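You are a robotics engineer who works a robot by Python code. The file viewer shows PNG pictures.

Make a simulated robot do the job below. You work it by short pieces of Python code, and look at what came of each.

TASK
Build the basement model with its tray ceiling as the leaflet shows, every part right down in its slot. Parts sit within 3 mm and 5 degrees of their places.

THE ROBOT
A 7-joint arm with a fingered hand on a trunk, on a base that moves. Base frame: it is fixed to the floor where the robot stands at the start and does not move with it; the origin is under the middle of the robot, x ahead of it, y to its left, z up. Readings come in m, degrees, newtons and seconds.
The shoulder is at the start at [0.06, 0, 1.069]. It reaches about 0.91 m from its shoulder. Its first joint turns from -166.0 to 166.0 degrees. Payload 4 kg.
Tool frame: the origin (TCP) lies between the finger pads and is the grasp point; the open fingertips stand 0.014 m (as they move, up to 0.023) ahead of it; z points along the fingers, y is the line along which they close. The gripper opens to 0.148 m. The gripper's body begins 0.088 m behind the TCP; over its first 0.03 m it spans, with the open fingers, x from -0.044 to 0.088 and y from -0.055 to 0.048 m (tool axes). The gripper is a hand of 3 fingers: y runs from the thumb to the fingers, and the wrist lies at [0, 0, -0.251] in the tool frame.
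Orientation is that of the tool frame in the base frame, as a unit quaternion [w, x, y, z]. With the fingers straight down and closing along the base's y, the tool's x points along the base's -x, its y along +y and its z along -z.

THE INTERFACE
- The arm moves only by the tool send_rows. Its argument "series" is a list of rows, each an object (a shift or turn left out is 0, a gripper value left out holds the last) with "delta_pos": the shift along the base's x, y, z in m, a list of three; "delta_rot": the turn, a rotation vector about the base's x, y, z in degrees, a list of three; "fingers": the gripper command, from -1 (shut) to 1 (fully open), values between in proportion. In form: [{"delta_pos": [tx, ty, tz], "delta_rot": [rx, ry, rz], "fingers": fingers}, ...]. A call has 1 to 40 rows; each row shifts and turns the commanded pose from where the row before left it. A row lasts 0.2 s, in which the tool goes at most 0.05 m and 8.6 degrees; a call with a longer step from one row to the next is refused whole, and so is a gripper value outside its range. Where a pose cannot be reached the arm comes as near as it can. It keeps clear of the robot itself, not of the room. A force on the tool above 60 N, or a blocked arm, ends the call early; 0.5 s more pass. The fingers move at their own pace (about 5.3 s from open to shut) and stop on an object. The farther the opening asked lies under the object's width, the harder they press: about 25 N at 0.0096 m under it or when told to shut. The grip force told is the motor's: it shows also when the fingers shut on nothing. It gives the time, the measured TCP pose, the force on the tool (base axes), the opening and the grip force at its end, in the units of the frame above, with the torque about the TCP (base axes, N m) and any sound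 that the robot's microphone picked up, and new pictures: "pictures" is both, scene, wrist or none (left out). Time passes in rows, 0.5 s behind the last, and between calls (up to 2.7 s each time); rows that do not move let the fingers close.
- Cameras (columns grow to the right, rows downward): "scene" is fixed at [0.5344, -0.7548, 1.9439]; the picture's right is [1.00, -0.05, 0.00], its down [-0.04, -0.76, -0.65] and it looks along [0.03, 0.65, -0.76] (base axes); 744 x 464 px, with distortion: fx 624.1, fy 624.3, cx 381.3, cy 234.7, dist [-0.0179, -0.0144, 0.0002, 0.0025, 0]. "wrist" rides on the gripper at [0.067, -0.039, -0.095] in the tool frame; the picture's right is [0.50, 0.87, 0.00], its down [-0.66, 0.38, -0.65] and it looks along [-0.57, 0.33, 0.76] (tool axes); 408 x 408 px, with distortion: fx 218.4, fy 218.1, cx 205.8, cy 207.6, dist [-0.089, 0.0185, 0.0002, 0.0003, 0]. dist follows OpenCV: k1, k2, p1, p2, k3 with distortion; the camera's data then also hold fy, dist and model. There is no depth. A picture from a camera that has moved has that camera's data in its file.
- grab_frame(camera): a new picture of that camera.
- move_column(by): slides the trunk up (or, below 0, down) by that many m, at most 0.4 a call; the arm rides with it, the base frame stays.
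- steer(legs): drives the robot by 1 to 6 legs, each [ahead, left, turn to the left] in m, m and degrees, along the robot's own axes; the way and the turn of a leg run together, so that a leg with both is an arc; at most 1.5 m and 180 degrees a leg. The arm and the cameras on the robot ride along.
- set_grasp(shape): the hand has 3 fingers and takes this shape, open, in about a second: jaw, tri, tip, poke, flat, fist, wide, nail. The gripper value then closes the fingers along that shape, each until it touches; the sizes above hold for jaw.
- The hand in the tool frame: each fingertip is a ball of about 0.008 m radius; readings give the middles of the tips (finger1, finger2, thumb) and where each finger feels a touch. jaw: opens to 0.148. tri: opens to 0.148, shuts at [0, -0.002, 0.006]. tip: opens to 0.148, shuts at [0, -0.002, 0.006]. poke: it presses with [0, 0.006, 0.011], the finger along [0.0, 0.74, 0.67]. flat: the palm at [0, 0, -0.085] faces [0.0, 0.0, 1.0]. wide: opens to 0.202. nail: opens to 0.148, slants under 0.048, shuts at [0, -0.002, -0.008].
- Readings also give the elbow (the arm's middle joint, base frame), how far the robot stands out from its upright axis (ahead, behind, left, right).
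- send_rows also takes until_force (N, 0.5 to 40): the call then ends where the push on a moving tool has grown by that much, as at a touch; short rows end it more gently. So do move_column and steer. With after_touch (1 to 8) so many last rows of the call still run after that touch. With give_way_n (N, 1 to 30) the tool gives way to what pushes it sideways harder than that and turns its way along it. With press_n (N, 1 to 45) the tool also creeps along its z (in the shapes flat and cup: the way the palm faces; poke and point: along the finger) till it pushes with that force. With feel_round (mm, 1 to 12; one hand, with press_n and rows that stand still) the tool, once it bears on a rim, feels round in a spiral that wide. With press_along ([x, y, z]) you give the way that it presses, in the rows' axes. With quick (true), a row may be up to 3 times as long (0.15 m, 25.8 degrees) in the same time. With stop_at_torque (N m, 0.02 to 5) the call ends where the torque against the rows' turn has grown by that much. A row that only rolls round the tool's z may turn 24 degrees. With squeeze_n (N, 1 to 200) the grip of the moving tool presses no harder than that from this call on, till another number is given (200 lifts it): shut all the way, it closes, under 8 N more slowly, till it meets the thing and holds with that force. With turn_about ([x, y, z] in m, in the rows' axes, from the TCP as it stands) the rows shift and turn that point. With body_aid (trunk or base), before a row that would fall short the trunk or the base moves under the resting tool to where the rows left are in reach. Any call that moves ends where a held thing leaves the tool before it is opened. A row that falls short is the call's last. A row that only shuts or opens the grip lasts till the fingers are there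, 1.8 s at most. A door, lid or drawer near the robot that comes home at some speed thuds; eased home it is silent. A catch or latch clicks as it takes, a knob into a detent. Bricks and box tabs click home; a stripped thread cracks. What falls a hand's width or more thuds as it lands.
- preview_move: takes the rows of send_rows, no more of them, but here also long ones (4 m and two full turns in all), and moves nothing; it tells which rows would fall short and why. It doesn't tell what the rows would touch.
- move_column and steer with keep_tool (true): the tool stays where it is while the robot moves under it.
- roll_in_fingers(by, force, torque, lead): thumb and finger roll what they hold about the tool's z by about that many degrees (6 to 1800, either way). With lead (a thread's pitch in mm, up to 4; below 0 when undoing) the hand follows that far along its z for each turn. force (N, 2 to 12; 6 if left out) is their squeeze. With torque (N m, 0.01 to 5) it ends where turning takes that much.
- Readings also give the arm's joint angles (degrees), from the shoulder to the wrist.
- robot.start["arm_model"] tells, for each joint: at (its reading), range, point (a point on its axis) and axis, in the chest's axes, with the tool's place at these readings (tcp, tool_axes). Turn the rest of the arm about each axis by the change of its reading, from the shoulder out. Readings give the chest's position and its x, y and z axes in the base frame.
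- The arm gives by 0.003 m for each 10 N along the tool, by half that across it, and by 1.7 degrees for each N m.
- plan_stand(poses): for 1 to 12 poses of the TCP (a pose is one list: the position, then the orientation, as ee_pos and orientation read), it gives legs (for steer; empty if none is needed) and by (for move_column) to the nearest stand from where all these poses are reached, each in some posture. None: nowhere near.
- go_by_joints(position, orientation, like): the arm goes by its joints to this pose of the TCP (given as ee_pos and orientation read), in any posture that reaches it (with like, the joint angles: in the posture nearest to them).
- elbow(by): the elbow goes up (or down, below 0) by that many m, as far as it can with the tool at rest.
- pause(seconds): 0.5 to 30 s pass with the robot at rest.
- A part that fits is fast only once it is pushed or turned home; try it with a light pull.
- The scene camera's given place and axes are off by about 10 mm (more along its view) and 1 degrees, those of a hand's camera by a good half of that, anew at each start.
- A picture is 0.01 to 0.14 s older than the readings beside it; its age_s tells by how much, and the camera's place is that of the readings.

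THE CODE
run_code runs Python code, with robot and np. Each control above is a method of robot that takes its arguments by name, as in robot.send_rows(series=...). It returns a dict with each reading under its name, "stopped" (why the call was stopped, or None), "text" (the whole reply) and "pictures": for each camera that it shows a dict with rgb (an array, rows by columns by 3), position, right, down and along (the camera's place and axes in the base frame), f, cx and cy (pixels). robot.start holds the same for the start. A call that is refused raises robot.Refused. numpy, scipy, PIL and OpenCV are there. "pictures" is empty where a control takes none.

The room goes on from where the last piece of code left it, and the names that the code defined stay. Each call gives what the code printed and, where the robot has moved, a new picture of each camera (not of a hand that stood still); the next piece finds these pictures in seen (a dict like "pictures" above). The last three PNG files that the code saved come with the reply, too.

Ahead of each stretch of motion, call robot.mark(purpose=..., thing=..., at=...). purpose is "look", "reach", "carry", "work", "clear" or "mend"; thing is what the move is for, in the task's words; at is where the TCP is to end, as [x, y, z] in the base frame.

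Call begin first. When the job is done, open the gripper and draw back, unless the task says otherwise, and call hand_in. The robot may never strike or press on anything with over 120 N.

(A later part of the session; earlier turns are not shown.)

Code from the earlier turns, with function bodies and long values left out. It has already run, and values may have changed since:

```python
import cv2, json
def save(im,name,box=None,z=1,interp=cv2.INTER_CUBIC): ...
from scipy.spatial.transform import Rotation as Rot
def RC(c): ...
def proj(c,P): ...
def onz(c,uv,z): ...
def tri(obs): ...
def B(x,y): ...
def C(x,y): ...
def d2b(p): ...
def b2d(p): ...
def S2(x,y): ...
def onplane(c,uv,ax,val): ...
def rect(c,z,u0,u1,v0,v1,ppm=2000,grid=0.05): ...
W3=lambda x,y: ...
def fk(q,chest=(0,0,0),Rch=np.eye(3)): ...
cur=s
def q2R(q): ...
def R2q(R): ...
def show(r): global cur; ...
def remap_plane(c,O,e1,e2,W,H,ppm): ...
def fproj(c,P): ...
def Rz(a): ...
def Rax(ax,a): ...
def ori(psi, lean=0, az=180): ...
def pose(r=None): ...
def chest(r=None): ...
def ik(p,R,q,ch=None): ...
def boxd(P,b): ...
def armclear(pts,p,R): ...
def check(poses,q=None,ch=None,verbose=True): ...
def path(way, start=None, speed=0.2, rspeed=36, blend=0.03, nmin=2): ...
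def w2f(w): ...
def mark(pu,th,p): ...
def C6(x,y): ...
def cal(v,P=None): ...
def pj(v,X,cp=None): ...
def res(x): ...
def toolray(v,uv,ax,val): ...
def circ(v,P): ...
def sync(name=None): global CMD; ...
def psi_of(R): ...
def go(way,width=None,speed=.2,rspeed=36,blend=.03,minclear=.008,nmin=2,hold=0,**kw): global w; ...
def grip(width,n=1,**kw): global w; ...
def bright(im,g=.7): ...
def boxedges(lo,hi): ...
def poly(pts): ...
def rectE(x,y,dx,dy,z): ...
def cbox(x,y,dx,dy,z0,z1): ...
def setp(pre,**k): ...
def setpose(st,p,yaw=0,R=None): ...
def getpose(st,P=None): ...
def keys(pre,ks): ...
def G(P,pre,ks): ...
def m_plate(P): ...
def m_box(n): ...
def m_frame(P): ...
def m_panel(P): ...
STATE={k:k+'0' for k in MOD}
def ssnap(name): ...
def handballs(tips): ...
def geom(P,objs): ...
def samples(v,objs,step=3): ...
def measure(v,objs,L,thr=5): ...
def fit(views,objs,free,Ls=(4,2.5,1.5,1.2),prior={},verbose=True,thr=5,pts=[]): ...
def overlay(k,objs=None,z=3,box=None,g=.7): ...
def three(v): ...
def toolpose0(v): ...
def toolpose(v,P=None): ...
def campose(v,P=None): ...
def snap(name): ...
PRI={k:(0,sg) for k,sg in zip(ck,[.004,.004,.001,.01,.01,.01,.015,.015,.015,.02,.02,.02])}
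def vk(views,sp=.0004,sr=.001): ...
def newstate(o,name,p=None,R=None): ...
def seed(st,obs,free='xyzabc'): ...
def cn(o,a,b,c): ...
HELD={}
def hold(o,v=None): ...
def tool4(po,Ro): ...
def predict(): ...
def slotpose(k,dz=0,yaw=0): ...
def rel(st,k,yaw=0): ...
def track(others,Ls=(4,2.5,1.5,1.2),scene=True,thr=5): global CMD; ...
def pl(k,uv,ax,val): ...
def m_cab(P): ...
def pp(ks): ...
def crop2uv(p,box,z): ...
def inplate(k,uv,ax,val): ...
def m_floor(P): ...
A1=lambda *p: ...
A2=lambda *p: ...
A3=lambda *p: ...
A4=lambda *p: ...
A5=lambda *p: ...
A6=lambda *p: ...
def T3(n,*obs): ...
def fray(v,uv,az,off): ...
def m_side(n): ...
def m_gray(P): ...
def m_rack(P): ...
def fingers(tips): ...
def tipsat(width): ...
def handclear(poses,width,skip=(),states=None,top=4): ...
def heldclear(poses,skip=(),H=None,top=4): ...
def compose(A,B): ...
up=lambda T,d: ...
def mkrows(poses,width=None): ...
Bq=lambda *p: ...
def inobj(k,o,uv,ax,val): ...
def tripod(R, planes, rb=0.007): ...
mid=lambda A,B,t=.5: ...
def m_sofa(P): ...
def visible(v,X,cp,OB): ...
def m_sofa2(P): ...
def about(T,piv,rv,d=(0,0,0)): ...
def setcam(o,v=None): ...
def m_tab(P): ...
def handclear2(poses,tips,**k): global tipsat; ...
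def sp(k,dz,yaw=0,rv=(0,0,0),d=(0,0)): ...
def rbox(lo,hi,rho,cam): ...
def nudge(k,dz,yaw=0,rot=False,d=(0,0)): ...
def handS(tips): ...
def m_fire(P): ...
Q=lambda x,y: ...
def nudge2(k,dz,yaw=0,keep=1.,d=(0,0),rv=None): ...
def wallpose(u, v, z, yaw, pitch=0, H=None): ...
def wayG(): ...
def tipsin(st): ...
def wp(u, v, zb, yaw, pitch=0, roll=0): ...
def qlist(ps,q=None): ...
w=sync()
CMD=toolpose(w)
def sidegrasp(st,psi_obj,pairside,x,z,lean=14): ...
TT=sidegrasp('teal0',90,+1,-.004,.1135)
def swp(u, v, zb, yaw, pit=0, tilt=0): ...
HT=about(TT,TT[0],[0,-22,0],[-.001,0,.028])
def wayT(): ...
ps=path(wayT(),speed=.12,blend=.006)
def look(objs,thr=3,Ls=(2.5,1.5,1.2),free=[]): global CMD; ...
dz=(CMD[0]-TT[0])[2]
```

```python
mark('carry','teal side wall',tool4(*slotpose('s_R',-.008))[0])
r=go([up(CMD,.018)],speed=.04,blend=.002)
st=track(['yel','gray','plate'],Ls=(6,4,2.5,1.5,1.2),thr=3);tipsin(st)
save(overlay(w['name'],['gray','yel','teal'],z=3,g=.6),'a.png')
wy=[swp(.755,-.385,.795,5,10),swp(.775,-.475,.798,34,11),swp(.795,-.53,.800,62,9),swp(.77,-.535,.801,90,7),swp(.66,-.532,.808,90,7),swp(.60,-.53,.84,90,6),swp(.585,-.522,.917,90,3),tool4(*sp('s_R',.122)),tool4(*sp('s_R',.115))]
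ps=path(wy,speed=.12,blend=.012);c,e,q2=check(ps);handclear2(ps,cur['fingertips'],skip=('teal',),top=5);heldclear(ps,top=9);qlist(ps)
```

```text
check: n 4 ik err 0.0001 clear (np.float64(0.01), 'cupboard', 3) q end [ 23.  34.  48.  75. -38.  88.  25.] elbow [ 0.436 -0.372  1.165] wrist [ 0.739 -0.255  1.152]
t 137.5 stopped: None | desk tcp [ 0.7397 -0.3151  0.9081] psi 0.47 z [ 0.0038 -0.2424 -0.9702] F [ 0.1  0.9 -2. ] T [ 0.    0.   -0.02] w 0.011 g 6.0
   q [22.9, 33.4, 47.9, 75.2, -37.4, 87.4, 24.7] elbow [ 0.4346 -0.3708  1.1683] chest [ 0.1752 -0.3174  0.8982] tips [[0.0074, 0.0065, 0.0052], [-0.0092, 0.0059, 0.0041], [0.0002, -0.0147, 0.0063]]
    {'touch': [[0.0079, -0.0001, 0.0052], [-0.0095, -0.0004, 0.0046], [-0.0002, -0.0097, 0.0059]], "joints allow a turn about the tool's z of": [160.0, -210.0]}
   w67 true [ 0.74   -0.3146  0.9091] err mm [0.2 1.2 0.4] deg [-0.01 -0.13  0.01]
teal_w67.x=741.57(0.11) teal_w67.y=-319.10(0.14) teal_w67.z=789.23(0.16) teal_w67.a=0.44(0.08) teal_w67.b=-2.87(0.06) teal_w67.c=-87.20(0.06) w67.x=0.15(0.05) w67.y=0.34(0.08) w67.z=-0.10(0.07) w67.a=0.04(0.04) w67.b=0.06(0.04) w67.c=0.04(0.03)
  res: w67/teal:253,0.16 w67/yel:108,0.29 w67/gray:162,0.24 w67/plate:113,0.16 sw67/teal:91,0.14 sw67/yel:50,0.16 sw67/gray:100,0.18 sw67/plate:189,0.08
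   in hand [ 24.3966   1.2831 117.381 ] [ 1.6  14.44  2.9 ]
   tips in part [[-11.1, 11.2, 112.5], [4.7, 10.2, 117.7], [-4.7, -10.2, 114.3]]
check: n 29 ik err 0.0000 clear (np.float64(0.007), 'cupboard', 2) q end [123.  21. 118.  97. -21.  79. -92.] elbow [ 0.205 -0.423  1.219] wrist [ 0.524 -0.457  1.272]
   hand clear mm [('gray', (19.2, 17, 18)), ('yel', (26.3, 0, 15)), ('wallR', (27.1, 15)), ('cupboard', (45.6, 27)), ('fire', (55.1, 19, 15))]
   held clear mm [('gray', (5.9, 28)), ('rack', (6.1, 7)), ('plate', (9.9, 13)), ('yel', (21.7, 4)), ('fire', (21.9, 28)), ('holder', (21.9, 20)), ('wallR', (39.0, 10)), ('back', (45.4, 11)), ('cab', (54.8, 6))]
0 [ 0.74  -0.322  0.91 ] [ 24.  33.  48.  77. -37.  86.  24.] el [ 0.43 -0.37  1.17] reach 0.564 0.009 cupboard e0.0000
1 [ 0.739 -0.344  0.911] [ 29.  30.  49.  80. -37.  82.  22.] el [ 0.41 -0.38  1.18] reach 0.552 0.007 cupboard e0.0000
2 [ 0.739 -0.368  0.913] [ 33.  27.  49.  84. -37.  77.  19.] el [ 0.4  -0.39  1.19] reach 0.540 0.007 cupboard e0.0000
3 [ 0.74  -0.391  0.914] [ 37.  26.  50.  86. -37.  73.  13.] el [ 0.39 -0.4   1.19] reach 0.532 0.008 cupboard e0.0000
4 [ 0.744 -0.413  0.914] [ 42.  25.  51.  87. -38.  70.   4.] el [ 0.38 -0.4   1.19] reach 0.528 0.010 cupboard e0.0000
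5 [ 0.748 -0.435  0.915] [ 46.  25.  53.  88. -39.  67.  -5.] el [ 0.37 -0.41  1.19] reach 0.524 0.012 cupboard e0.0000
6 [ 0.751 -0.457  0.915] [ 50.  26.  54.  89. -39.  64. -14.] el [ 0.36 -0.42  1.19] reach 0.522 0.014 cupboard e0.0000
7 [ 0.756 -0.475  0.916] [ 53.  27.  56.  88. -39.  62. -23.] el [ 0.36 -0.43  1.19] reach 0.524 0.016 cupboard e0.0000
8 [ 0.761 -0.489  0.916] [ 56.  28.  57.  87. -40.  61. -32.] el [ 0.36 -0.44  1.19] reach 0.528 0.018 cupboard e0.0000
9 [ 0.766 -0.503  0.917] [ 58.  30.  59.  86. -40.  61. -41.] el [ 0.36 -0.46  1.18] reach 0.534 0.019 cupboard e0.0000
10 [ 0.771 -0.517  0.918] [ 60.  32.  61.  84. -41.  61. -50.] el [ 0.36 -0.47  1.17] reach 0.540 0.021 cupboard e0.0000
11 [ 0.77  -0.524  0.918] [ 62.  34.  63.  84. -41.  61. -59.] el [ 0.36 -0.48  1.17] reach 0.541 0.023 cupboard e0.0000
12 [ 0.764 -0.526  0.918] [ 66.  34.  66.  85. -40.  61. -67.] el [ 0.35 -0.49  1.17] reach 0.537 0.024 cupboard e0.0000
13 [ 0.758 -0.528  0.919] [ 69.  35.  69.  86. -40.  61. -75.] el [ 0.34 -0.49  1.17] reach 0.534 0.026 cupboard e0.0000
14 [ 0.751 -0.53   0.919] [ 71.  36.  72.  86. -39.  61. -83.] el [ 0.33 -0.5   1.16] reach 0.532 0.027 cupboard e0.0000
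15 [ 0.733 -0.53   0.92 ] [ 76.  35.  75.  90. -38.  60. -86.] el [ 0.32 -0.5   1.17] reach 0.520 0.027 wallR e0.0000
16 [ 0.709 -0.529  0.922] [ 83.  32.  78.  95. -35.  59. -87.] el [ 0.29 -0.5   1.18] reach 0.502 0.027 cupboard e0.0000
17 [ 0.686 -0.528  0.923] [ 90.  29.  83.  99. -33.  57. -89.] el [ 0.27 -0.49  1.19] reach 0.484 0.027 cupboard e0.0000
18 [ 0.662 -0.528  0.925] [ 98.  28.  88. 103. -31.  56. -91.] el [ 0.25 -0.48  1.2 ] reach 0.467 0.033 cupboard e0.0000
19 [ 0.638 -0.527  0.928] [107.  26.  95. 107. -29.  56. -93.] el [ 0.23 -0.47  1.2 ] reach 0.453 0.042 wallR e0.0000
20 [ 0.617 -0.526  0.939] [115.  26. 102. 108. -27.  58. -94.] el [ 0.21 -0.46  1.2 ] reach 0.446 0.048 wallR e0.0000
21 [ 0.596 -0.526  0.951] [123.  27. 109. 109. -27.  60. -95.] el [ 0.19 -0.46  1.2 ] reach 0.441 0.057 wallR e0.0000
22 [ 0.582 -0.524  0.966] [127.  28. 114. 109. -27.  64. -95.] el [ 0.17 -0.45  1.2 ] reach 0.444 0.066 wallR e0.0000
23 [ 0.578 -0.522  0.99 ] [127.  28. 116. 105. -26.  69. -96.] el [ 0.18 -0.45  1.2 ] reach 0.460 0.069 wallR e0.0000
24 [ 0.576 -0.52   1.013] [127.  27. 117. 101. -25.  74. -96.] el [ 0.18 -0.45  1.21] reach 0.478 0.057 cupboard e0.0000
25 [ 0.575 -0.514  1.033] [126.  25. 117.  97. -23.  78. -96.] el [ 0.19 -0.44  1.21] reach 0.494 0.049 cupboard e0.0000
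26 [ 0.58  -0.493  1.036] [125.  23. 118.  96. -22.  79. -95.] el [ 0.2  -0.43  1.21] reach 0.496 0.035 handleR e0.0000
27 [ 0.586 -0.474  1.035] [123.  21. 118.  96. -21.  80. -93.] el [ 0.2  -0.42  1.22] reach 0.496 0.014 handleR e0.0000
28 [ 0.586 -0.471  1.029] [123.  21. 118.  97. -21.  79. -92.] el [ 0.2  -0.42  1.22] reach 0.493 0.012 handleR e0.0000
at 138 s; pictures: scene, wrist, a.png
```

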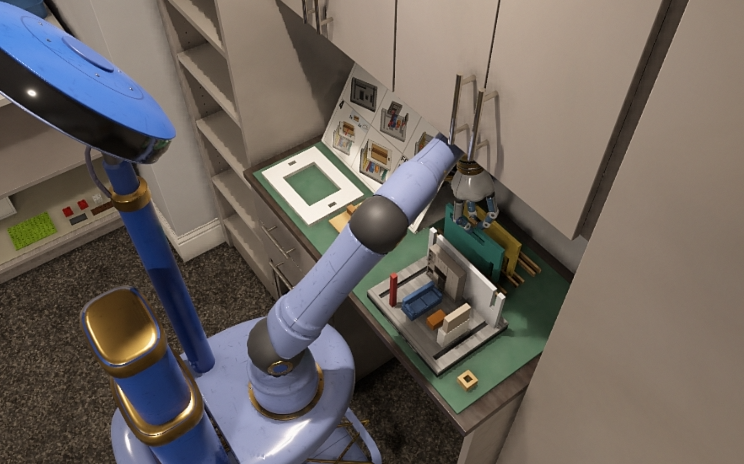

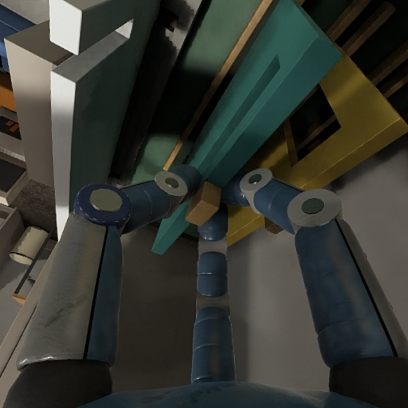

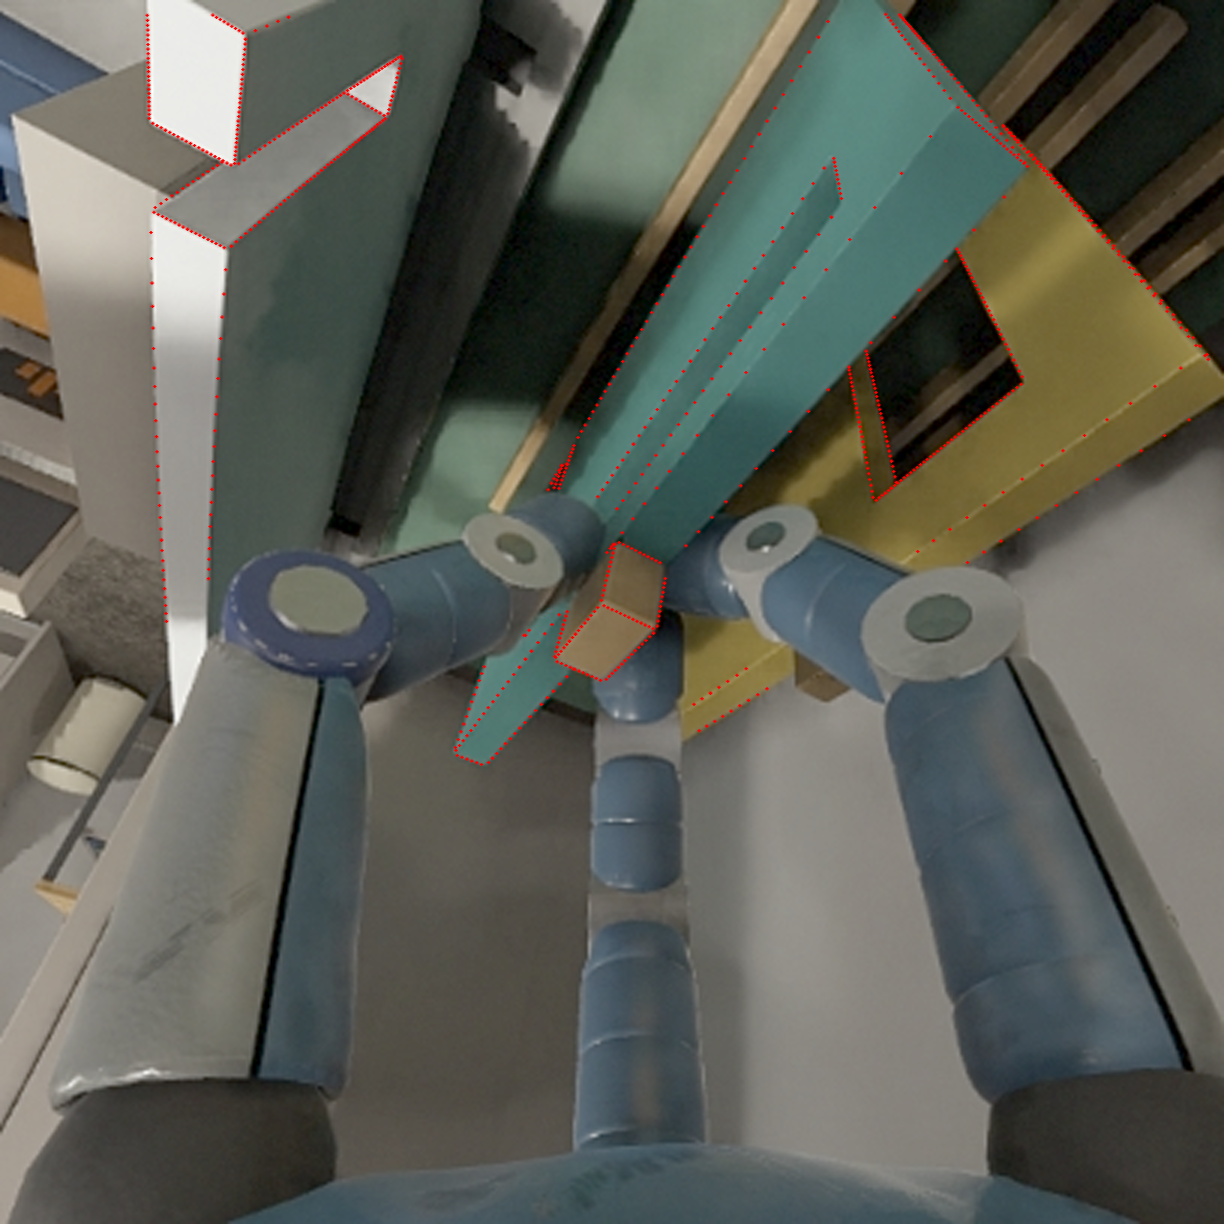

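```python
def swp(u,v,zb,yaw,roll=0,tilt=0):
    return tool4([u,v,zb],Rz(yaw-89.6)@Rax([1,0,0],roll)@Rax([0,-1,0],tilt))
wy=[swp(.758,-.355,.792,3,12),swp(.765,-.41,.793,12,15),swp(.778,-.475,.795,36,12,1),swp(.79,-.528,.798,62,7,3),swp(.77,-.533,.801,90,2,5),swp(.66,-.531,.808,90,2,6),swp(.60,-.53,.84,90,1,6),swp(.59,-.522,.914,90,1,5),tool4(*sp('s_R',.119,rv=(0,-4,0))),tool4(*sp('s_R',.111,rv=(0,-4,0)))]
ps=path(wy,speed=.12,blend=.012);c,e,q2=check(ps);handclear2(ps,cur['fingertips'],skip=('teal',),top=5);heldclear(ps,top=9);qlist(ps[:6])
```

```text
check: n 30 ik err 0.0001 clear (np.float64(0.008), 'cupboard', 1) q end [129.  26. 126. 102. -23.  75. -90.] elbow [ 0.179 -0.434  1.211] wrist [ 0.499 -0.457  1.262]
   hand clear mm [('gray', (22.4, 18, 19)), ('wallR', (23.2, 15)), ('yel', (26.6, 0, 17)), ('cab', (49.5, 3, 59)), ('fire', (58.8, 20, 15))]
   held clear mm [('plate', (6.1, 13)), ('gray', (6.2, 29)), ('rack', (6.8, 0)), ('fire', (14.5, 29)), ('yel', (16.4, 3)), ('holder', (23.8, 21)), ('wallR', (30.6, 11)), ('back', (49.6, 11)), ('cab', (57.4, 7))]
0 [ 0.74  -0.322  0.909] [ 25.  32.  48.  78. -37.  84.  24.] el [ 0.43 -0.37  1.17] reach 0.559 0.009 cupboard e0.0000
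1 [ 0.738 -0.343  0.91 ] [ 31.  27.  49.  85. -37.  76.  24.] el [ 0.4  -0.38  1.19] reach 0.536 0.008 cupboard e0.0000
2 [ 0.738 -0.367  0.91 ] [ 37.  24.  51.  89. -36.  70.  19.] el [ 0.38 -0.39  1.2 ] reach 0.521 0.011 cupboard e0.0000
3 [ 0.738 -0.39   0.91 ] [ 42.  23.  52.  91. -35.  66.  13.] el [ 0.37 -0.4   1.2 ] reach 0.514 0.013 cupboard e0.0000
4 [ 0.739 -0.413  0.91 ] [ 47.  23.  53.  92. -34.  63.   5.] el [ 0.36 -0.41  1.2 ] reach 0.511 0.015 cupboard e0.0000
5 [ 0.745 -0.434  0.911] [ 50.  24.  54.  91. -34.  62.  -5.] el [ 0.36 -0.42  1.2 ] reach 0.516 0.015 cupboard e0.0000
at 138 s; pictures: none, as the robot has not moved
```

```python
r=go(wy,speed=.12,blend=.012,minclear=.006)
st=track(['gray','plate','fire'],Ls=(6,4,2.5,1.5,1.2),thr=3);rel(st,'s_R');tipsin(st)
def cross(st,k):
    # offsets (mm, plate axes) of the side wall at the crossing, at the grey top / slot floor / own bottom, and at its front corner
    p,R=slotpose(k,0);po,Ro=getpose(st);f=lambda X:((po+Ro@X-p)@R*1000)
    for nm,X in [('slot mouth',[.0675,0,0]),('slot top',[.0675,0,.06]),('front corner',[-.0875,0,0]),('back corner',[.0875,0,0])]:
        d=f(np.array(X));print('    %-12s du %.2f dv %.2f z over plate %.2f'%(nm,d[0]-X[0]*1000,d[1],d[2]))
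cross(st,'s_R')
save(overlay(w['name'],['gray','plate','teal','fire'],z=3,g=.7),'a.png')
save(overlay('s'+w['name'],['gray','plate','teal'],z=5,box=(360,200,560,390)),'b.png')
```

```text
check: n 30 ik err 0.0001 clear (np.float64(0.008), 'cupboard', 1) q end [129.  26. 126. 102. -23.  75. -90.] elbow [ 0.179 -0.434  1.211] wrist [ 0.499 -0.457  1.262]
t 143.9 stopped: None | desk tcp [ 0.5772 -0.472   1.0249] psi 87.62 z [ 0.3178 -0.0546 -0.9466] F [-0.6  0.2 -1.7] T [0.01 0.02 0.  ] w 0.011 g 6.1
   q [127.0, 27.6, 125.1, 102.6, -25.6, 75.2, -87.5] elbow [ 0.1748 -0.4478  1.2103] chest [ 0.175  -0.3174  0.8979] tips [[0.0074, 0.0065, 0.0052], [-0.0086, 0.006, 0.0053], [-0.0003, -0.0145, 0.0062]]
    {'touch': [[0.0076, -0.0003, 0.0056], [-0.009, -0.0001, 0.0044], [-0.0003, -0.0104, 0.0062]], "joints allow a turn about the tool's z of": [280.0, -120.0]}
   w68 true [ 0.5773 -0.4716  1.0249] err mm [-0.7 -0.4  0.2] deg [ 0.19 -0.25 -0.29]
teal_w68.x=592.79(0.16) teal_w68.y=-477.23(0.13) teal_w68.z=905.53(0.23) teal_w68.a=-0.22(0.06) teal_w68.b=-4.53(0.08) teal_w68.c=-1.16(0.06) w68.x=0.46(0.20) w68.y=-0.17(0.15) w68.z=-0.36(0.20) w68.a=-0.05(0.03) w68.b=-0.06(0.05) w68.c=-0.00(0.04)
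  res: w68/teal:258,0.15 w68/gray:20,0.46 w68/plate:244,0.09 sw68/teal:109,0.14 sw68/gray:32,0.19 sw68/plate:176,0.08 sw68/fire:24,0.37
   in hand [ 23.9114   0.4147 117.6692] [ 0.41 14.21  2.55]
   teal_w68 vs slot: mm [  0.86  -1.2  110.79] deg [-0.16 -4.54 -1.57]
   tips in part [[-11.4, 11.2, 112.7], [4.1, 10.6, 116.6], [-4.1, -9.9, 114.5]]
    slot mouth   du 0.61 dv -3.05 z over plate 116.13
    slot top     du -4.13 dv -2.79 z over plate 175.94
    front corner du 1.16 dv 1.18 z over plate 103.87
    back corner  du 0.54 dv -3.60 z over plate 117.71
at 144 s; pictures: scene, wrist, a.png, b.png
```

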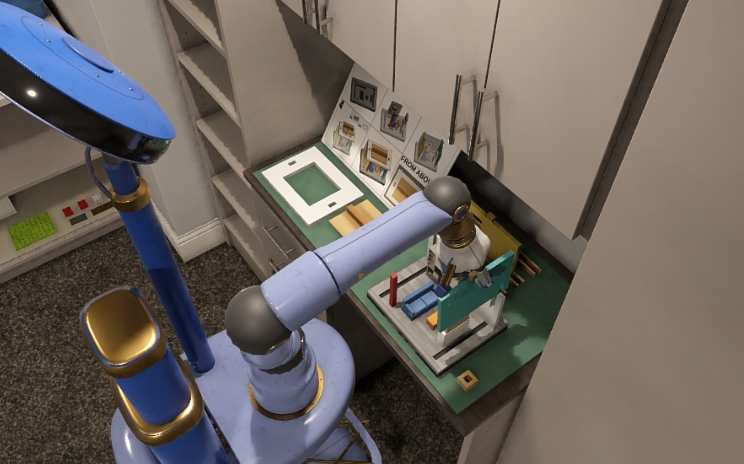

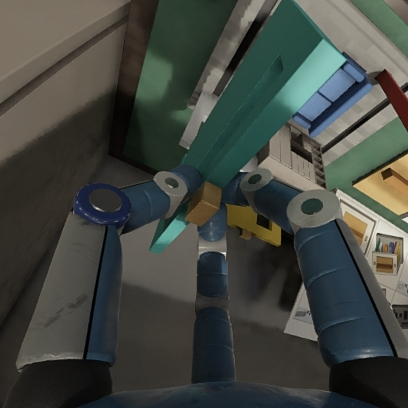

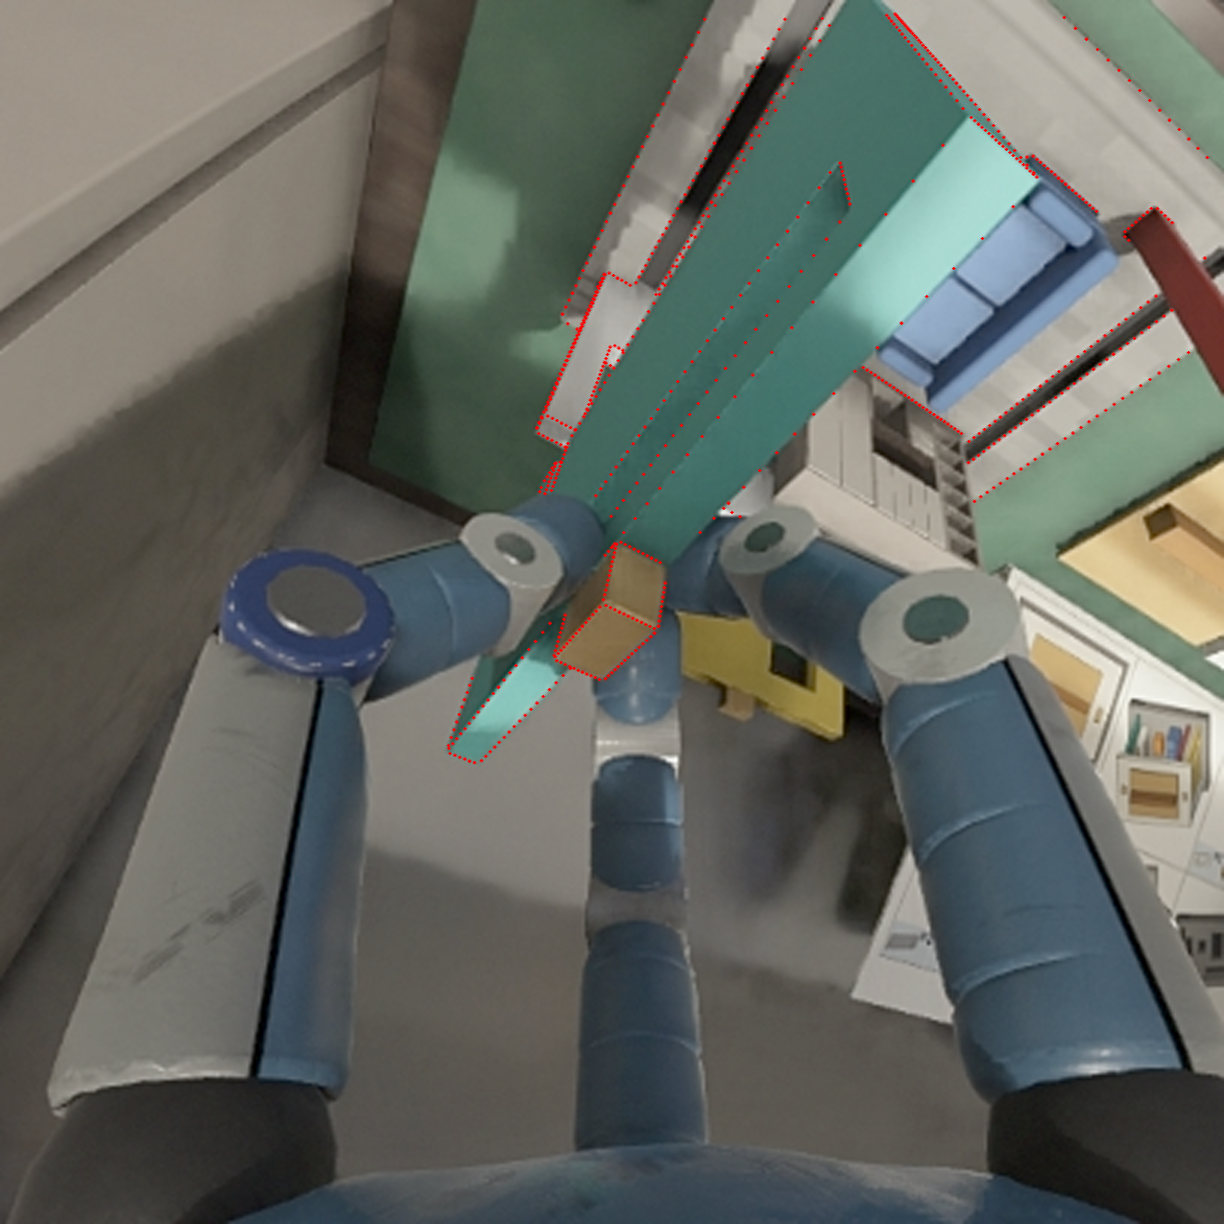

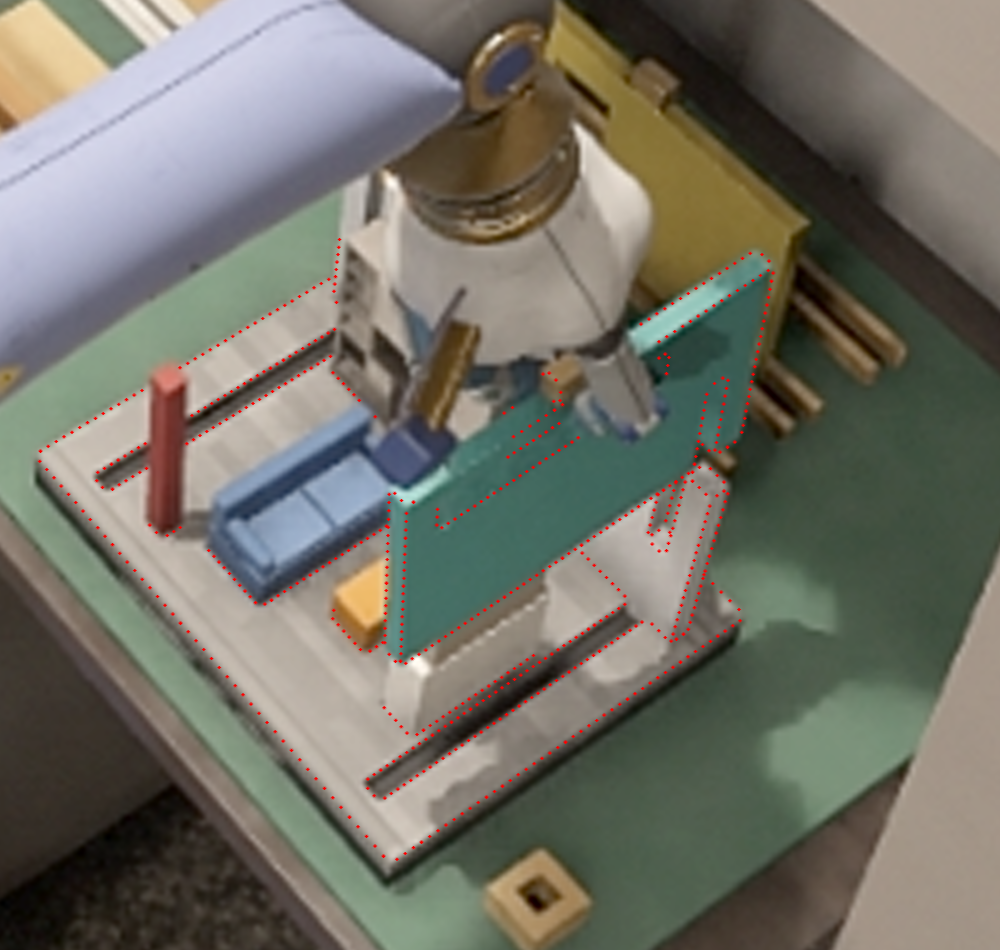

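```python
vs=['w64','w65','w66','w67','w68'];
fit(vs+['s'+v for v in vs],['gray','plate'],keys('grayF','xyzabc')+vk(vs),Ls=(2,1.5,1.2),prior=PRI,thr=3);rel('grayF','s_back')
p,R=slotpose('s_back',0);po,Ro=getpose('grayF')
for X in ([0,-.095,.12],[0,-.095,.06],[0,.095,.12],[0,.095,.06]): print(X,((po+Ro@X-p)@R*1000).round(2))
st=track(['plate'],Ls=(2.5,1.5,1.2),thr=3);cross(st,'s_R')
save(np.hstack([overlay(w['name'],['gray','teal'],z=8,box=(165,80,235,180)),cv2.resize(bright(w['rgb'],.7),None,fx=8,fy=8,interpolation=cv2.INTER_CUBIC)[640:1440,1320:1880]]),'a.png')
```

```text
grayF.x=658.18(0.11) grayF.y=-380.44(0.12) grayF.z=785.05(0.12) grayF.a=-0.04(0.05) grayF.b=0.23(0.05) grayF.c=0.54(0.03) w64.x=0.12(0.10) w64.y=-0.51(0.13) w64.z=0.38(0.19) w64.a=-0.01(0.04) w64.b=0.01(0.04) w64.c=0.02(0.04) w65.x=-0.58(0.09) w65.y=0.19(0.12) w65.z=0.51(0.18) w65.a=-0.02(0.04) w65.b=0.02(0.04) w65.c=0.03(0.04) w66.x=-0.51(0.09) w66.y=0.18(0.12) w66.z=0.25(0.17) w66.a=-0.01(0.04) w66.b=0.04(0.04) w66.c=0.02(0.04) w67.x=-0.04(0.10) w67.y=0.33(0.13) w67.z=-0.11(0.20) w67.a=0.01(0.04) w67.b=0.02(0.04) w67.c=-0.00(0.03) w68.x=0.50(0.24) w68.y=-0.25(0.20) w68.z=-0.43(0.22) w68.a=-0.03(0.05) w68.b=-0.05(0.05) w68.c=-0.00(0.05)
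  res: w64/gray:159,0.16 w64/plate:83,0.09 w65/gray:180,0.17 w65/plate:87,0.09 w66/gray:198,0.16 w66/plate:94,0.10 w67/gray:162,0.17 w67/plate:115,0.12 w68/gray:21,0.25 w68/plate:244,0.09 sw64/gray:99,0.10 sw64/plate:190,0.09 sw65/gray:99,0.09 sw65/plate:192,0.09 sw66/gray:99,0.09 sw66/plate:189,0.08 sw67/gray:99,0.10 sw67/plate:189,0.08 sw68/gray:30,0.11 sw68/plate:176,0.08
   grayF vs slot: mm [-0.54  0.09 -9.7 ] deg [-0.04  0.23  0.11]
[0, -0.095, 0.12] [  0.12 -94.83 110.36]
[0, -0.095, 0.06] [ -0.12 -94.87  50.36]
[0, 0.095, 0.12] [ -0.25  95.17 110.24]
[0, 0.095, 0.06] [-0.49 95.13 50.24]
teal_w68.x=592.83(0.16) teal_w68.y=-477.18(0.13) teal_w68.z=905.55(0.23) teal_w68.a=-0.23(0.06) teal_w68.b=-4.53(0.08) teal_w68.c=-1.15(0.06) w68.x=0.49(0.21) w68.y=-0.12(0.15) w68.z=-0.34(0.20) w68.a=-0.06(0.03) w68.b=-0.06(0.05) w68.c=0.01(0.04)
  res: w68/teal:258,0.15 w68/plate:244,0.09 sw68/teal:109,0.14 sw68/plate:178,0.08
   in hand [ 23.9147   0.4215 117.6782] [ 0.4  14.21  2.55]
    slot mouth   du 0.65 dv -2.99 z over plate 116.14
    slot top     du -4.08 dv -2.72 z over plate 175.95
    front corner du 1.20 dv 1.21 z over plate 103.88
    back corner  du 0.58 dv -3.53 z over plate 117.72
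at 144 s; pictures: a.png
```

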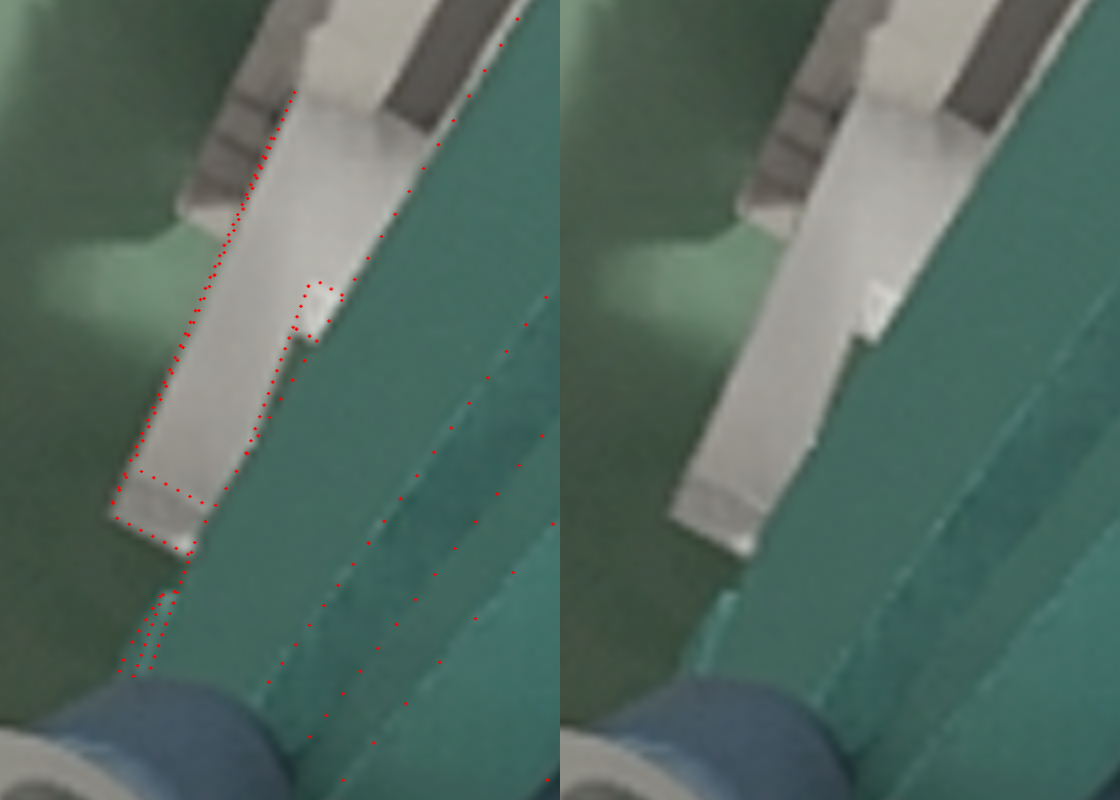

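```python
def mouth(k,z,rv=None,d=(0,0),X=(.0675,0,0)):
    # tool pose that puts point X of the held wall z over the plate, on its nominal line
    p,R=slotpose(k,0);Ro=getpose(STATE[HELD['o']])[1] if rv is None else Rot.from_rotvec(np.radians(rv)).as_matrix()@R
    X=np.array(X);return tool4(p+R@[X[0]+d[0],d[1],z]-Ro@X,Ro)
r=go([mouth('s_R',.1125,(0,-1,0),(0,.00015))],speed=.025,rspeed=8,blend=.0005)
st=track(['plate','gray'],Ls=(2.5,1.5,1.2),thr=3);rel(st,'s_R');cross(st,'s_R')
```

```text
check: n 4 ik err 0.0001 clear (np.float64(0.018), 'handleR', 3) q end [122.  24. 119.  98. -23.  78. -91.] elbow [ 0.198 -0.437  1.212] wrist [ 0.518 -0.46   1.267]
t 145.1 stopped: None | desk tcp [ 0.5841 -0.4709  1.0256] psi 89.71 z [ 0.2612 -0.0462 -0.9642] F [-0.3  0.2 -0.2] T [ 0.01 -0.01  0.04] w 0.011 g 6.7
   q [121.5, 24.2, 118.9, 98.2, -23.4, 78.7, -91.3] elbow [ 0.2021 -0.4379  1.2112] chest [ 0.1751 -0.3175  0.8979] tips [[0.0074, 0.0065, 0.0052], [-0.0086, 0.006, 0.0053], [-0.0003, -0.0145, 0.0062]]
    {'touch': [[0.0083, -0.0001, 0.0052], [-0.0088, -0.0001, 0.0055], [-0.0005, -0.0099, 0.0057]], "joints allow a turn about the tool's z of": [280.0, -110.0]}
   w69 true [ 0.5847 -0.4711  1.0264] err mm [ 0.6 -0.   0.6] deg [-0.17  0.16  0.31]
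teal_w69.x=592.98(0.18) teal_w69.y=-476.77(0.12) teal_w69.z=906.57(0.22) teal_w69.a=-0.17(0.06) teal_w69.b=-1.26(0.09) teal_w69.c=0.71(0.06) w69.x=-0.07(0.20) w69.y=-0.53(0.14) w69.z=-0.13(0.20) w69.a=-0.03(0.03) w69.b=-0.04(0.05) w69.c=-0.01(0.04)
  res: w69/teal:252,0.13 w69/plate:256,0.08 w69/gray:22,0.33 sw69/teal:110,0.14 sw69/plate:182,0.07 sw69/gray:32,0.10
   in hand [ 23.167    0.4757 117.8145] [ 0.38 13.83  2.58]
   teal_w69 vs slot: mm [  1.06  -0.74 111.83] deg [-0.17 -1.26  0.29]
    slot mouth   du 1.03 dv -0.41 z over plate 113.31
    slot top     du -0.28 dv -0.22 z over plate 173.29
    front corner du 1.07 dv -1.19 z over plate 109.91
    back corner  du 1.03 dv -0.31 z over plate 113.74
at 145 s; pictures: scene, wrist
```

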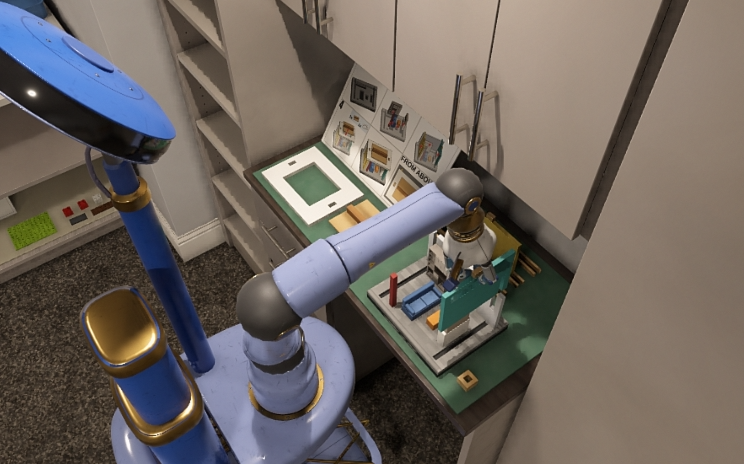

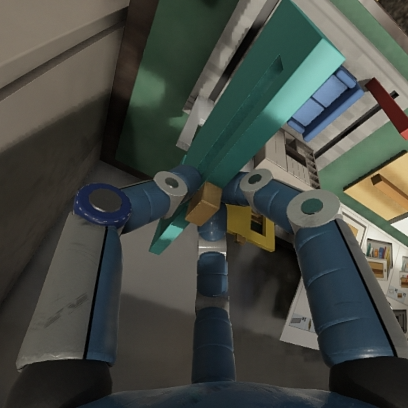

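```python
r=go([mouth('s_R',.1115,None,(0,.00015)),mouth('s_R',.106,None,(0,.00015))],speed=.012,blend=.0003)
st=track(['plate','gray'],Ls=(4,2.5,1.5,1.2),thr=3);rel(st,'s_R');cross(st,'s_R')
```

```text
check: n 5 ik err 0.0000 clear (np.float64(0.017), 'handleR', 0) q end [122.  25. 119. 100. -24.  78. -91.] elbow [ 0.197 -0.44   1.212] wrist [ 0.518 -0.459  1.261]
t 146.2 stopped: None | desk tcp [ 0.5846 -0.4713  1.0198] psi 89.70 z [ 0.2607 -0.0481 -0.9642] F [-0.1  0.2 -2. ] T [0.01 0.04 0.01] w 0.011 g 5.9
   q [121.9, 24.7, 119.3, 99.6, -23.9, 77.7, -90.8] elbow [ 0.1946 -0.4386  1.2118] chest [ 0.175  -0.3174  0.8979] tips [[0.0074, 0.0065, 0.0052], [-0.0086, 0.006, 0.0053], [-0.0003, -0.0145, 0.0062]]
    {'touch': [[0.0077, 0.0005, 0.0055], [-0.0098, 0.0002, 0.0049], [-0.0004, -0.0108, 0.0061]], "joints allow a turn about the tool's z of": [280.0, -110.0]}
   w70 true [ 0.5838 -0.4707  1.0199] err mm [0.1 0.4 0.9] deg [-0.01 -0.04  0.02]
teal_w70.x=591.67(0.17) teal_w70.y=-475.96(0.12) teal_w70.z=900.30(0.22) teal_w70.a=-0.16(0.06) teal_w70.b=-1.20(0.08) teal_w70.c=0.74(0.06) w70.x=-0.29(0.19) w70.y=-0.13(0.14) w70.z=0.14(0.19) w70.a=0.01(0.03) w70.b=-0.01(0.05) w70.c=-0.00(0.04)
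  res: w70/teal:259,0.14 w70/plate:261,0.08 w70/gray:23,0.24 sw70/teal:108,0.12 sw70/plate:181,0.08 sw70/gray:32,0.10
   in hand [ 23.4016   0.5004 117.7762] [ 0.39 13.95  2.58]
   teal_w70 vs slot: mm [ -0.26   0.08 105.56] deg [-0.17 -1.2   0.31]
    slot mouth   du -0.27 dv 0.45 z over plate 106.96
    slot top     du -1.53 dv 0.63 z over plate 166.95
    front corner du -0.24 dv -0.40 z over plate 103.73
    back corner  du -0.28 dv 0.56 z over plate 107.38
at 146 s; pictures: scene, wrist
```

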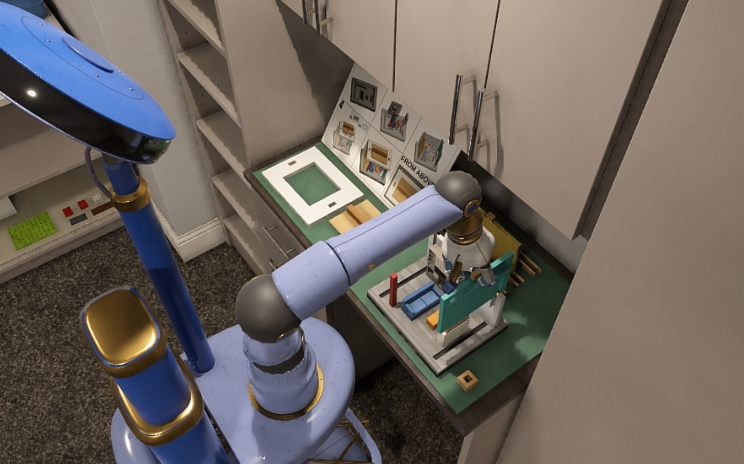

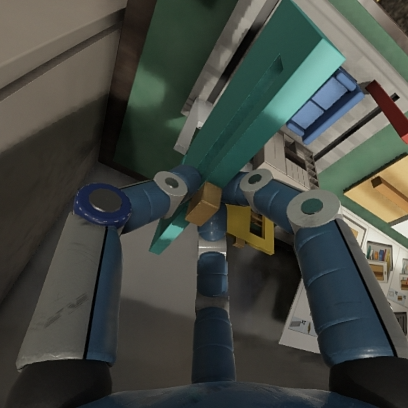

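```python
r=go([mouth('s_R',.0535,(0,-.3,0),(-.0001,.00015))],speed=.025,blend=.0003,until_force=4)
st=track(['plate','gray'],Ls=(4,2.5,1.5,1.2),thr=3);rel(st,'s_R');cross(st,'s_R')
save(overlay(w['name'],['gray','plate','teal','fire'],z=3,g=.7),'a.png')
```

```text
check: n 12 ik err 0.0000 clear (np.float64(0.017), 'handleR', 4) q end [121.  25. 115. 108. -25.  70. -90.] elbow [ 0.199 -0.442  1.211] wrist [ 0.524 -0.46   1.21 ]
t 149.1 stopped: None | desk tcp [ 0.5858 -0.4713  0.9657] psi 89.38 z [ 0.2424 -0.0415 -0.9693] F [-0.5 -0.2 -0.6] T [-0.    0.01  0.  ] w 0.011 g 6.5
   q [120.8, 24.5, 115.0, 107.6, -24.5, 69.7, -90.0] elbow [ 0.2006 -0.4437  1.2103] chest [ 0.175  -0.3174  0.8983] tips [[0.0074, 0.0065, 0.0052], [-0.0086, 0.006, 0.0053], [-0.0003, -0.0145, 0.0062]]
    {'touch': [[0.0082, -0.0001, 0.0052], [-0.0078, 0.0001, 0.0053], [-0.0003, -0.0101, 0.0058]], "joints allow a turn about the tool's z of": [280.0, -120.0]}
   w71 true [ 0.586  -0.4712  0.9663] err mm [ 0.5 -0.1 -1.4] deg [ 0.25  0.21 -0.04]
teal_w71.x=591.86(0.16) teal_w71.y=-475.73(0.11) teal_w71.z=846.85(0.21) teal_w71.a=0.27(0.06) teal_w71.b=-0.24(0.09) teal_w71.c=0.49(0.06) w71.x=-0.32(0.17) w71.y=-0.23(0.12) w71.z=0.33(0.18) w71.a=0.04(0.04) w71.b=-0.01(0.05) w71.c=0.02(0.04)
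  res: w71/teal:249,0.14 w71/plate:255,0.09 w71/gray:20,0.38 sw71/teal:89,0.13 sw71/plate:152,0.08 sw71/gray:26,0.13
   in hand [ 23.1255   0.4346 117.8024] [ 0.48 13.81  2.57]
   teal_w71 vs slot: mm [-0.07  0.3  52.1 ] deg [ 0.27 -0.24  0.06]
    slot mouth   du -0.07 dv 0.37 z over plate 52.39
    slot top     du -0.32 dv 0.09 z over plate 112.39
    front corner du -0.07 dv 0.21 z over plate 51.74
    back corner  du -0.07 dv 0.40 z over plate 52.47
at 149 s; pictures: scene, wrist, a.png
```

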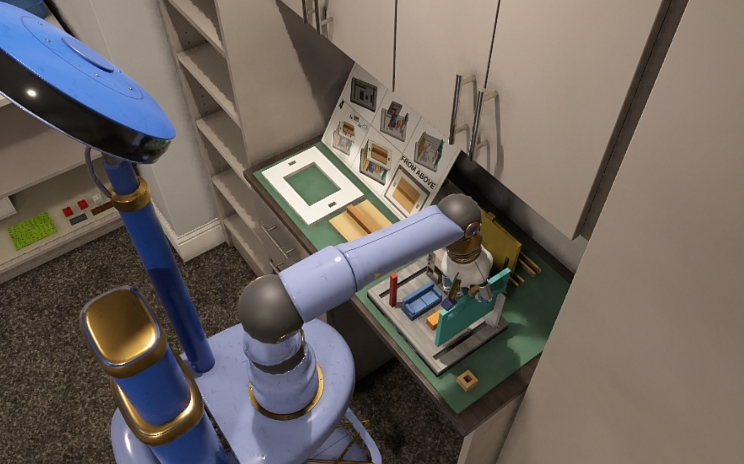

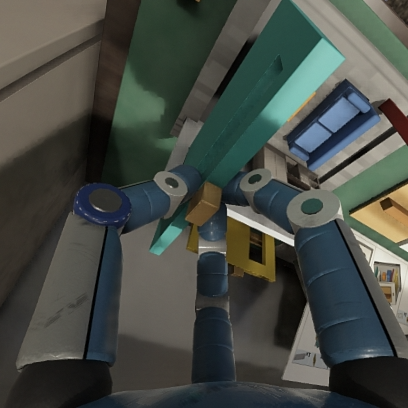

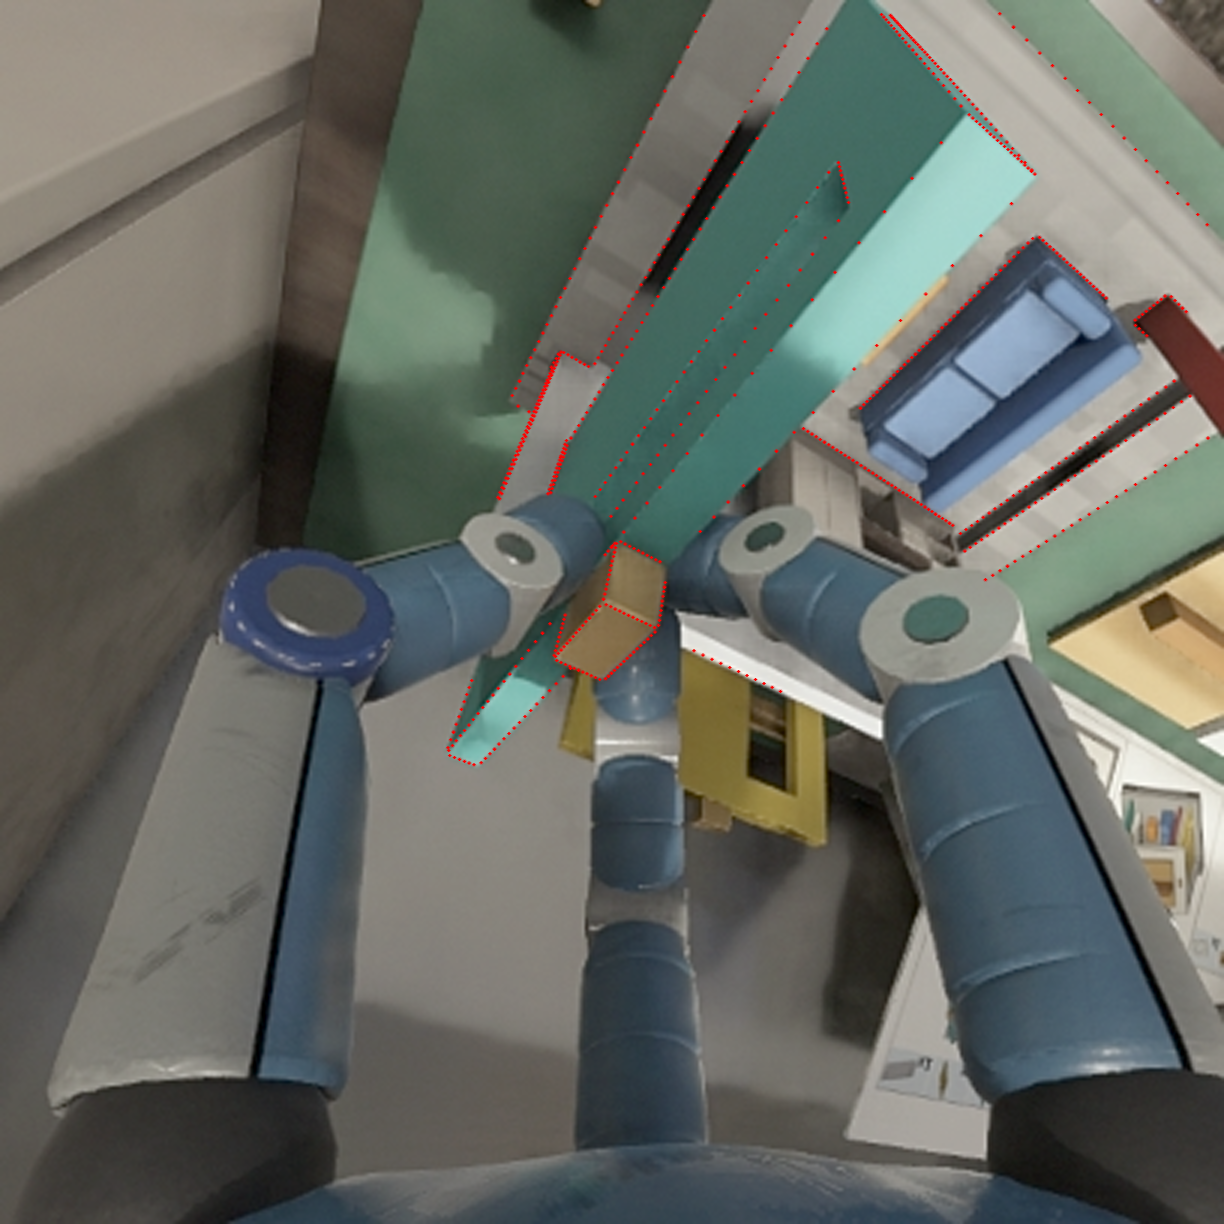

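```python
r=go([mouth('s_R',.046,None,(-.0001,.0003))],speed=.015,blend=.0003)
st=track(['plate','gray'],Ls=(4,2.5,1.5,1.2),thr=3);rel(st,'s_R');cross(st,'s_R')
def relv(st,k):
    p,R=slotpose(k,0);po,Ro=getpose(st);return (po-p)@R*1000,np.degrees(Rot.from_matrix(R.T@Ro).as_rotvec())
d,a=relv(st,'s_R')
if d[2]<47.5 and abs(a[1])<.8:
    r=go([mouth('s_R',.003,None,(0,.0001))],speed=.025,blend=.0003,until_force=4)
    st=track(['plate','gray'],Ls=(4,2.5,1.5,1.2),thr=3);rel(st,'s_R');cross(st,'s_R');tipsin(st)
```

```text
check: n 4 ik err 0.0000 clear (np.float64(0.027), 'handleR', 0) q end [121.  25. 114. 109. -25.  69. -90.] elbow [ 0.2   -0.443  1.211] wrist [ 0.525 -0.461  1.203]
t 150.1 stopped: None | desk tcp [ 0.5848 -0.4717  0.9601] psi 89.38 z [ 0.2424 -0.0415 -0.9693] F [-0.1  0.8 -1.7] T [ 0.02 -0.05  0.01] w 0.011 g 6.3
   q [120.6, 24.6, 114.4, 108.7, -24.8, 68.6, -89.8] elbow [ 0.2006 -0.4437  1.2103] chest [ 0.175  -0.3174  0.8983] tips [[0.0074, 0.0065, 0.0052], [-0.0086, 0.006, 0.0053], [-0.0003, -0.0145, 0.0062]]
    {'touch': [[0.0071, -0.0001, 0.0048], [-0.0081, -0.0001, 0.0048], [0.0002, -0.0095, 0.0054]], "joints allow a turn about the tool's z of": [280.0, -120.0]}
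   w72 true [ 0.5854 -0.4713  0.9598] err mm [-0.3  0.2 -0.4] deg [-0.06 -0.   -0.01]
teal_w72.x=592.09(0.17) teal_w72.y=-475.57(0.11) teal_w72.z=840.23(0.21) teal_w72.a=0.45(0.06) teal_w72.b=-0.36(0.09) teal_w72.c=0.53(0.06) w72.x=0.34(0.17) w72.y=-0.30(0.12) w72.z=0.16(0.16) w72.a=0.06(0.04) w72.b=-0.04(0.05) w72.c=0.00(0.04)
  res: w72/teal:240,0.13 w72/plate:251,0.11 w72/gray:32,0.27 sw72/teal:89,0.13 sw72/plate:148,0.08 sw72/gray:26,0.11
   in hand [ 22.9725   0.7771 117.7903] [ 0.49 13.74  2.75]
   teal_w72 vs slot: mm [ 0.16  0.46 45.48] deg [ 0.45 -0.36  0.11]
    slot mouth   du 0.16 dv 0.59 z over plate 45.91
    slot top     du -0.22 dv 0.12 z over plate 105.91
    front corner du 0.17 dv 0.30 z over plate 44.92
    back corner  du 0.16 dv 0.62 z over plate 46.04
check: n 11 ik err 0.0000 clear (np.float64(0.032), 'handleR', 0) q end [119.  24. 110. 115. -26.  61. -89.] elbow [ 0.203 -0.445  1.211] wrist [ 0.524 -0.462  1.16 ]
t 152.6 stopped: None | desk tcp [ 0.5845 -0.4721  0.9173] psi 89.40 z [ 0.243  -0.0396 -0.9692] F [ 0.7  0.6 -1.2] T [ 0.   -0.05 -0.02] w 0.011 g 6.4
   q [120.1, 24.0, 110.8, 115.4, -25.6, 60.7, -89.6] elbow [ 0.2005 -0.4419  1.2128] chest [ 0.1744 -0.3183  0.8986] tips [[0.0074, 0.0065, 0.0052], [-0.0086, 0.006, 0.0053], [-0.0003, -0.0145, 0.0062]]
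    {'touch': [[0.0081, 0.0005, 0.0062], [-0.009, 0.0006, 0.0056], [-0.0006, -0.0098, 0.0061]], "joints allow a turn about the tool's z of": [280.0, -120.0]}
   w73 true [ 0.5843 -0.4718  0.917 ] err mm [-1.3  0.4 -0.1] deg [0.03 0.01 0.05]
teal_w73.x=592.79(0.41) teal_w73.y=-475.49(0.13) teal_w73.z=796.98(0.23) teal_w73.a=0.62(0.07) teal_w73.b=-1.34(0.17) teal_w73.c=1.12(0.08) w73.x=0.02(0.14) w73.y=-0.23(0.11) w73.z=-0.25(0.12) w73.a=-0.02(0.04) w73.b=-0.01(0.05) w73.c=-0.01(0.04)
  res: w73/teal:212,0.17 w73/plate:227,0.12 w73/gray:48,0.19 sw73/teal:77,0.17 sw73/plate:97,0.12 sw73/gray:29,0.27
   in hand [ 20.9462   1.2151 118.3119] [ 0.99 12.76  2.91]
   teal_w73 vs slot: mm [0.86 0.54 2.24] deg [ 0.62 -1.35  0.69]
    slot mouth   du 0.84 dv 1.34 z over plate 3.83
    slot top     du -0.57 dv 0.69 z over plate 63.81
    front corner du 0.90 dv -0.50 z over plate 0.17
    back corner  du 0.84 dv 1.57 z over plate 4.30
   tips in part [[-11.5, 11.2, 112.9], [4.1, 10.5, 116.4], [-4.4, -9.9, 114.7]]
at 153 s; pictures: scene, wrist
```

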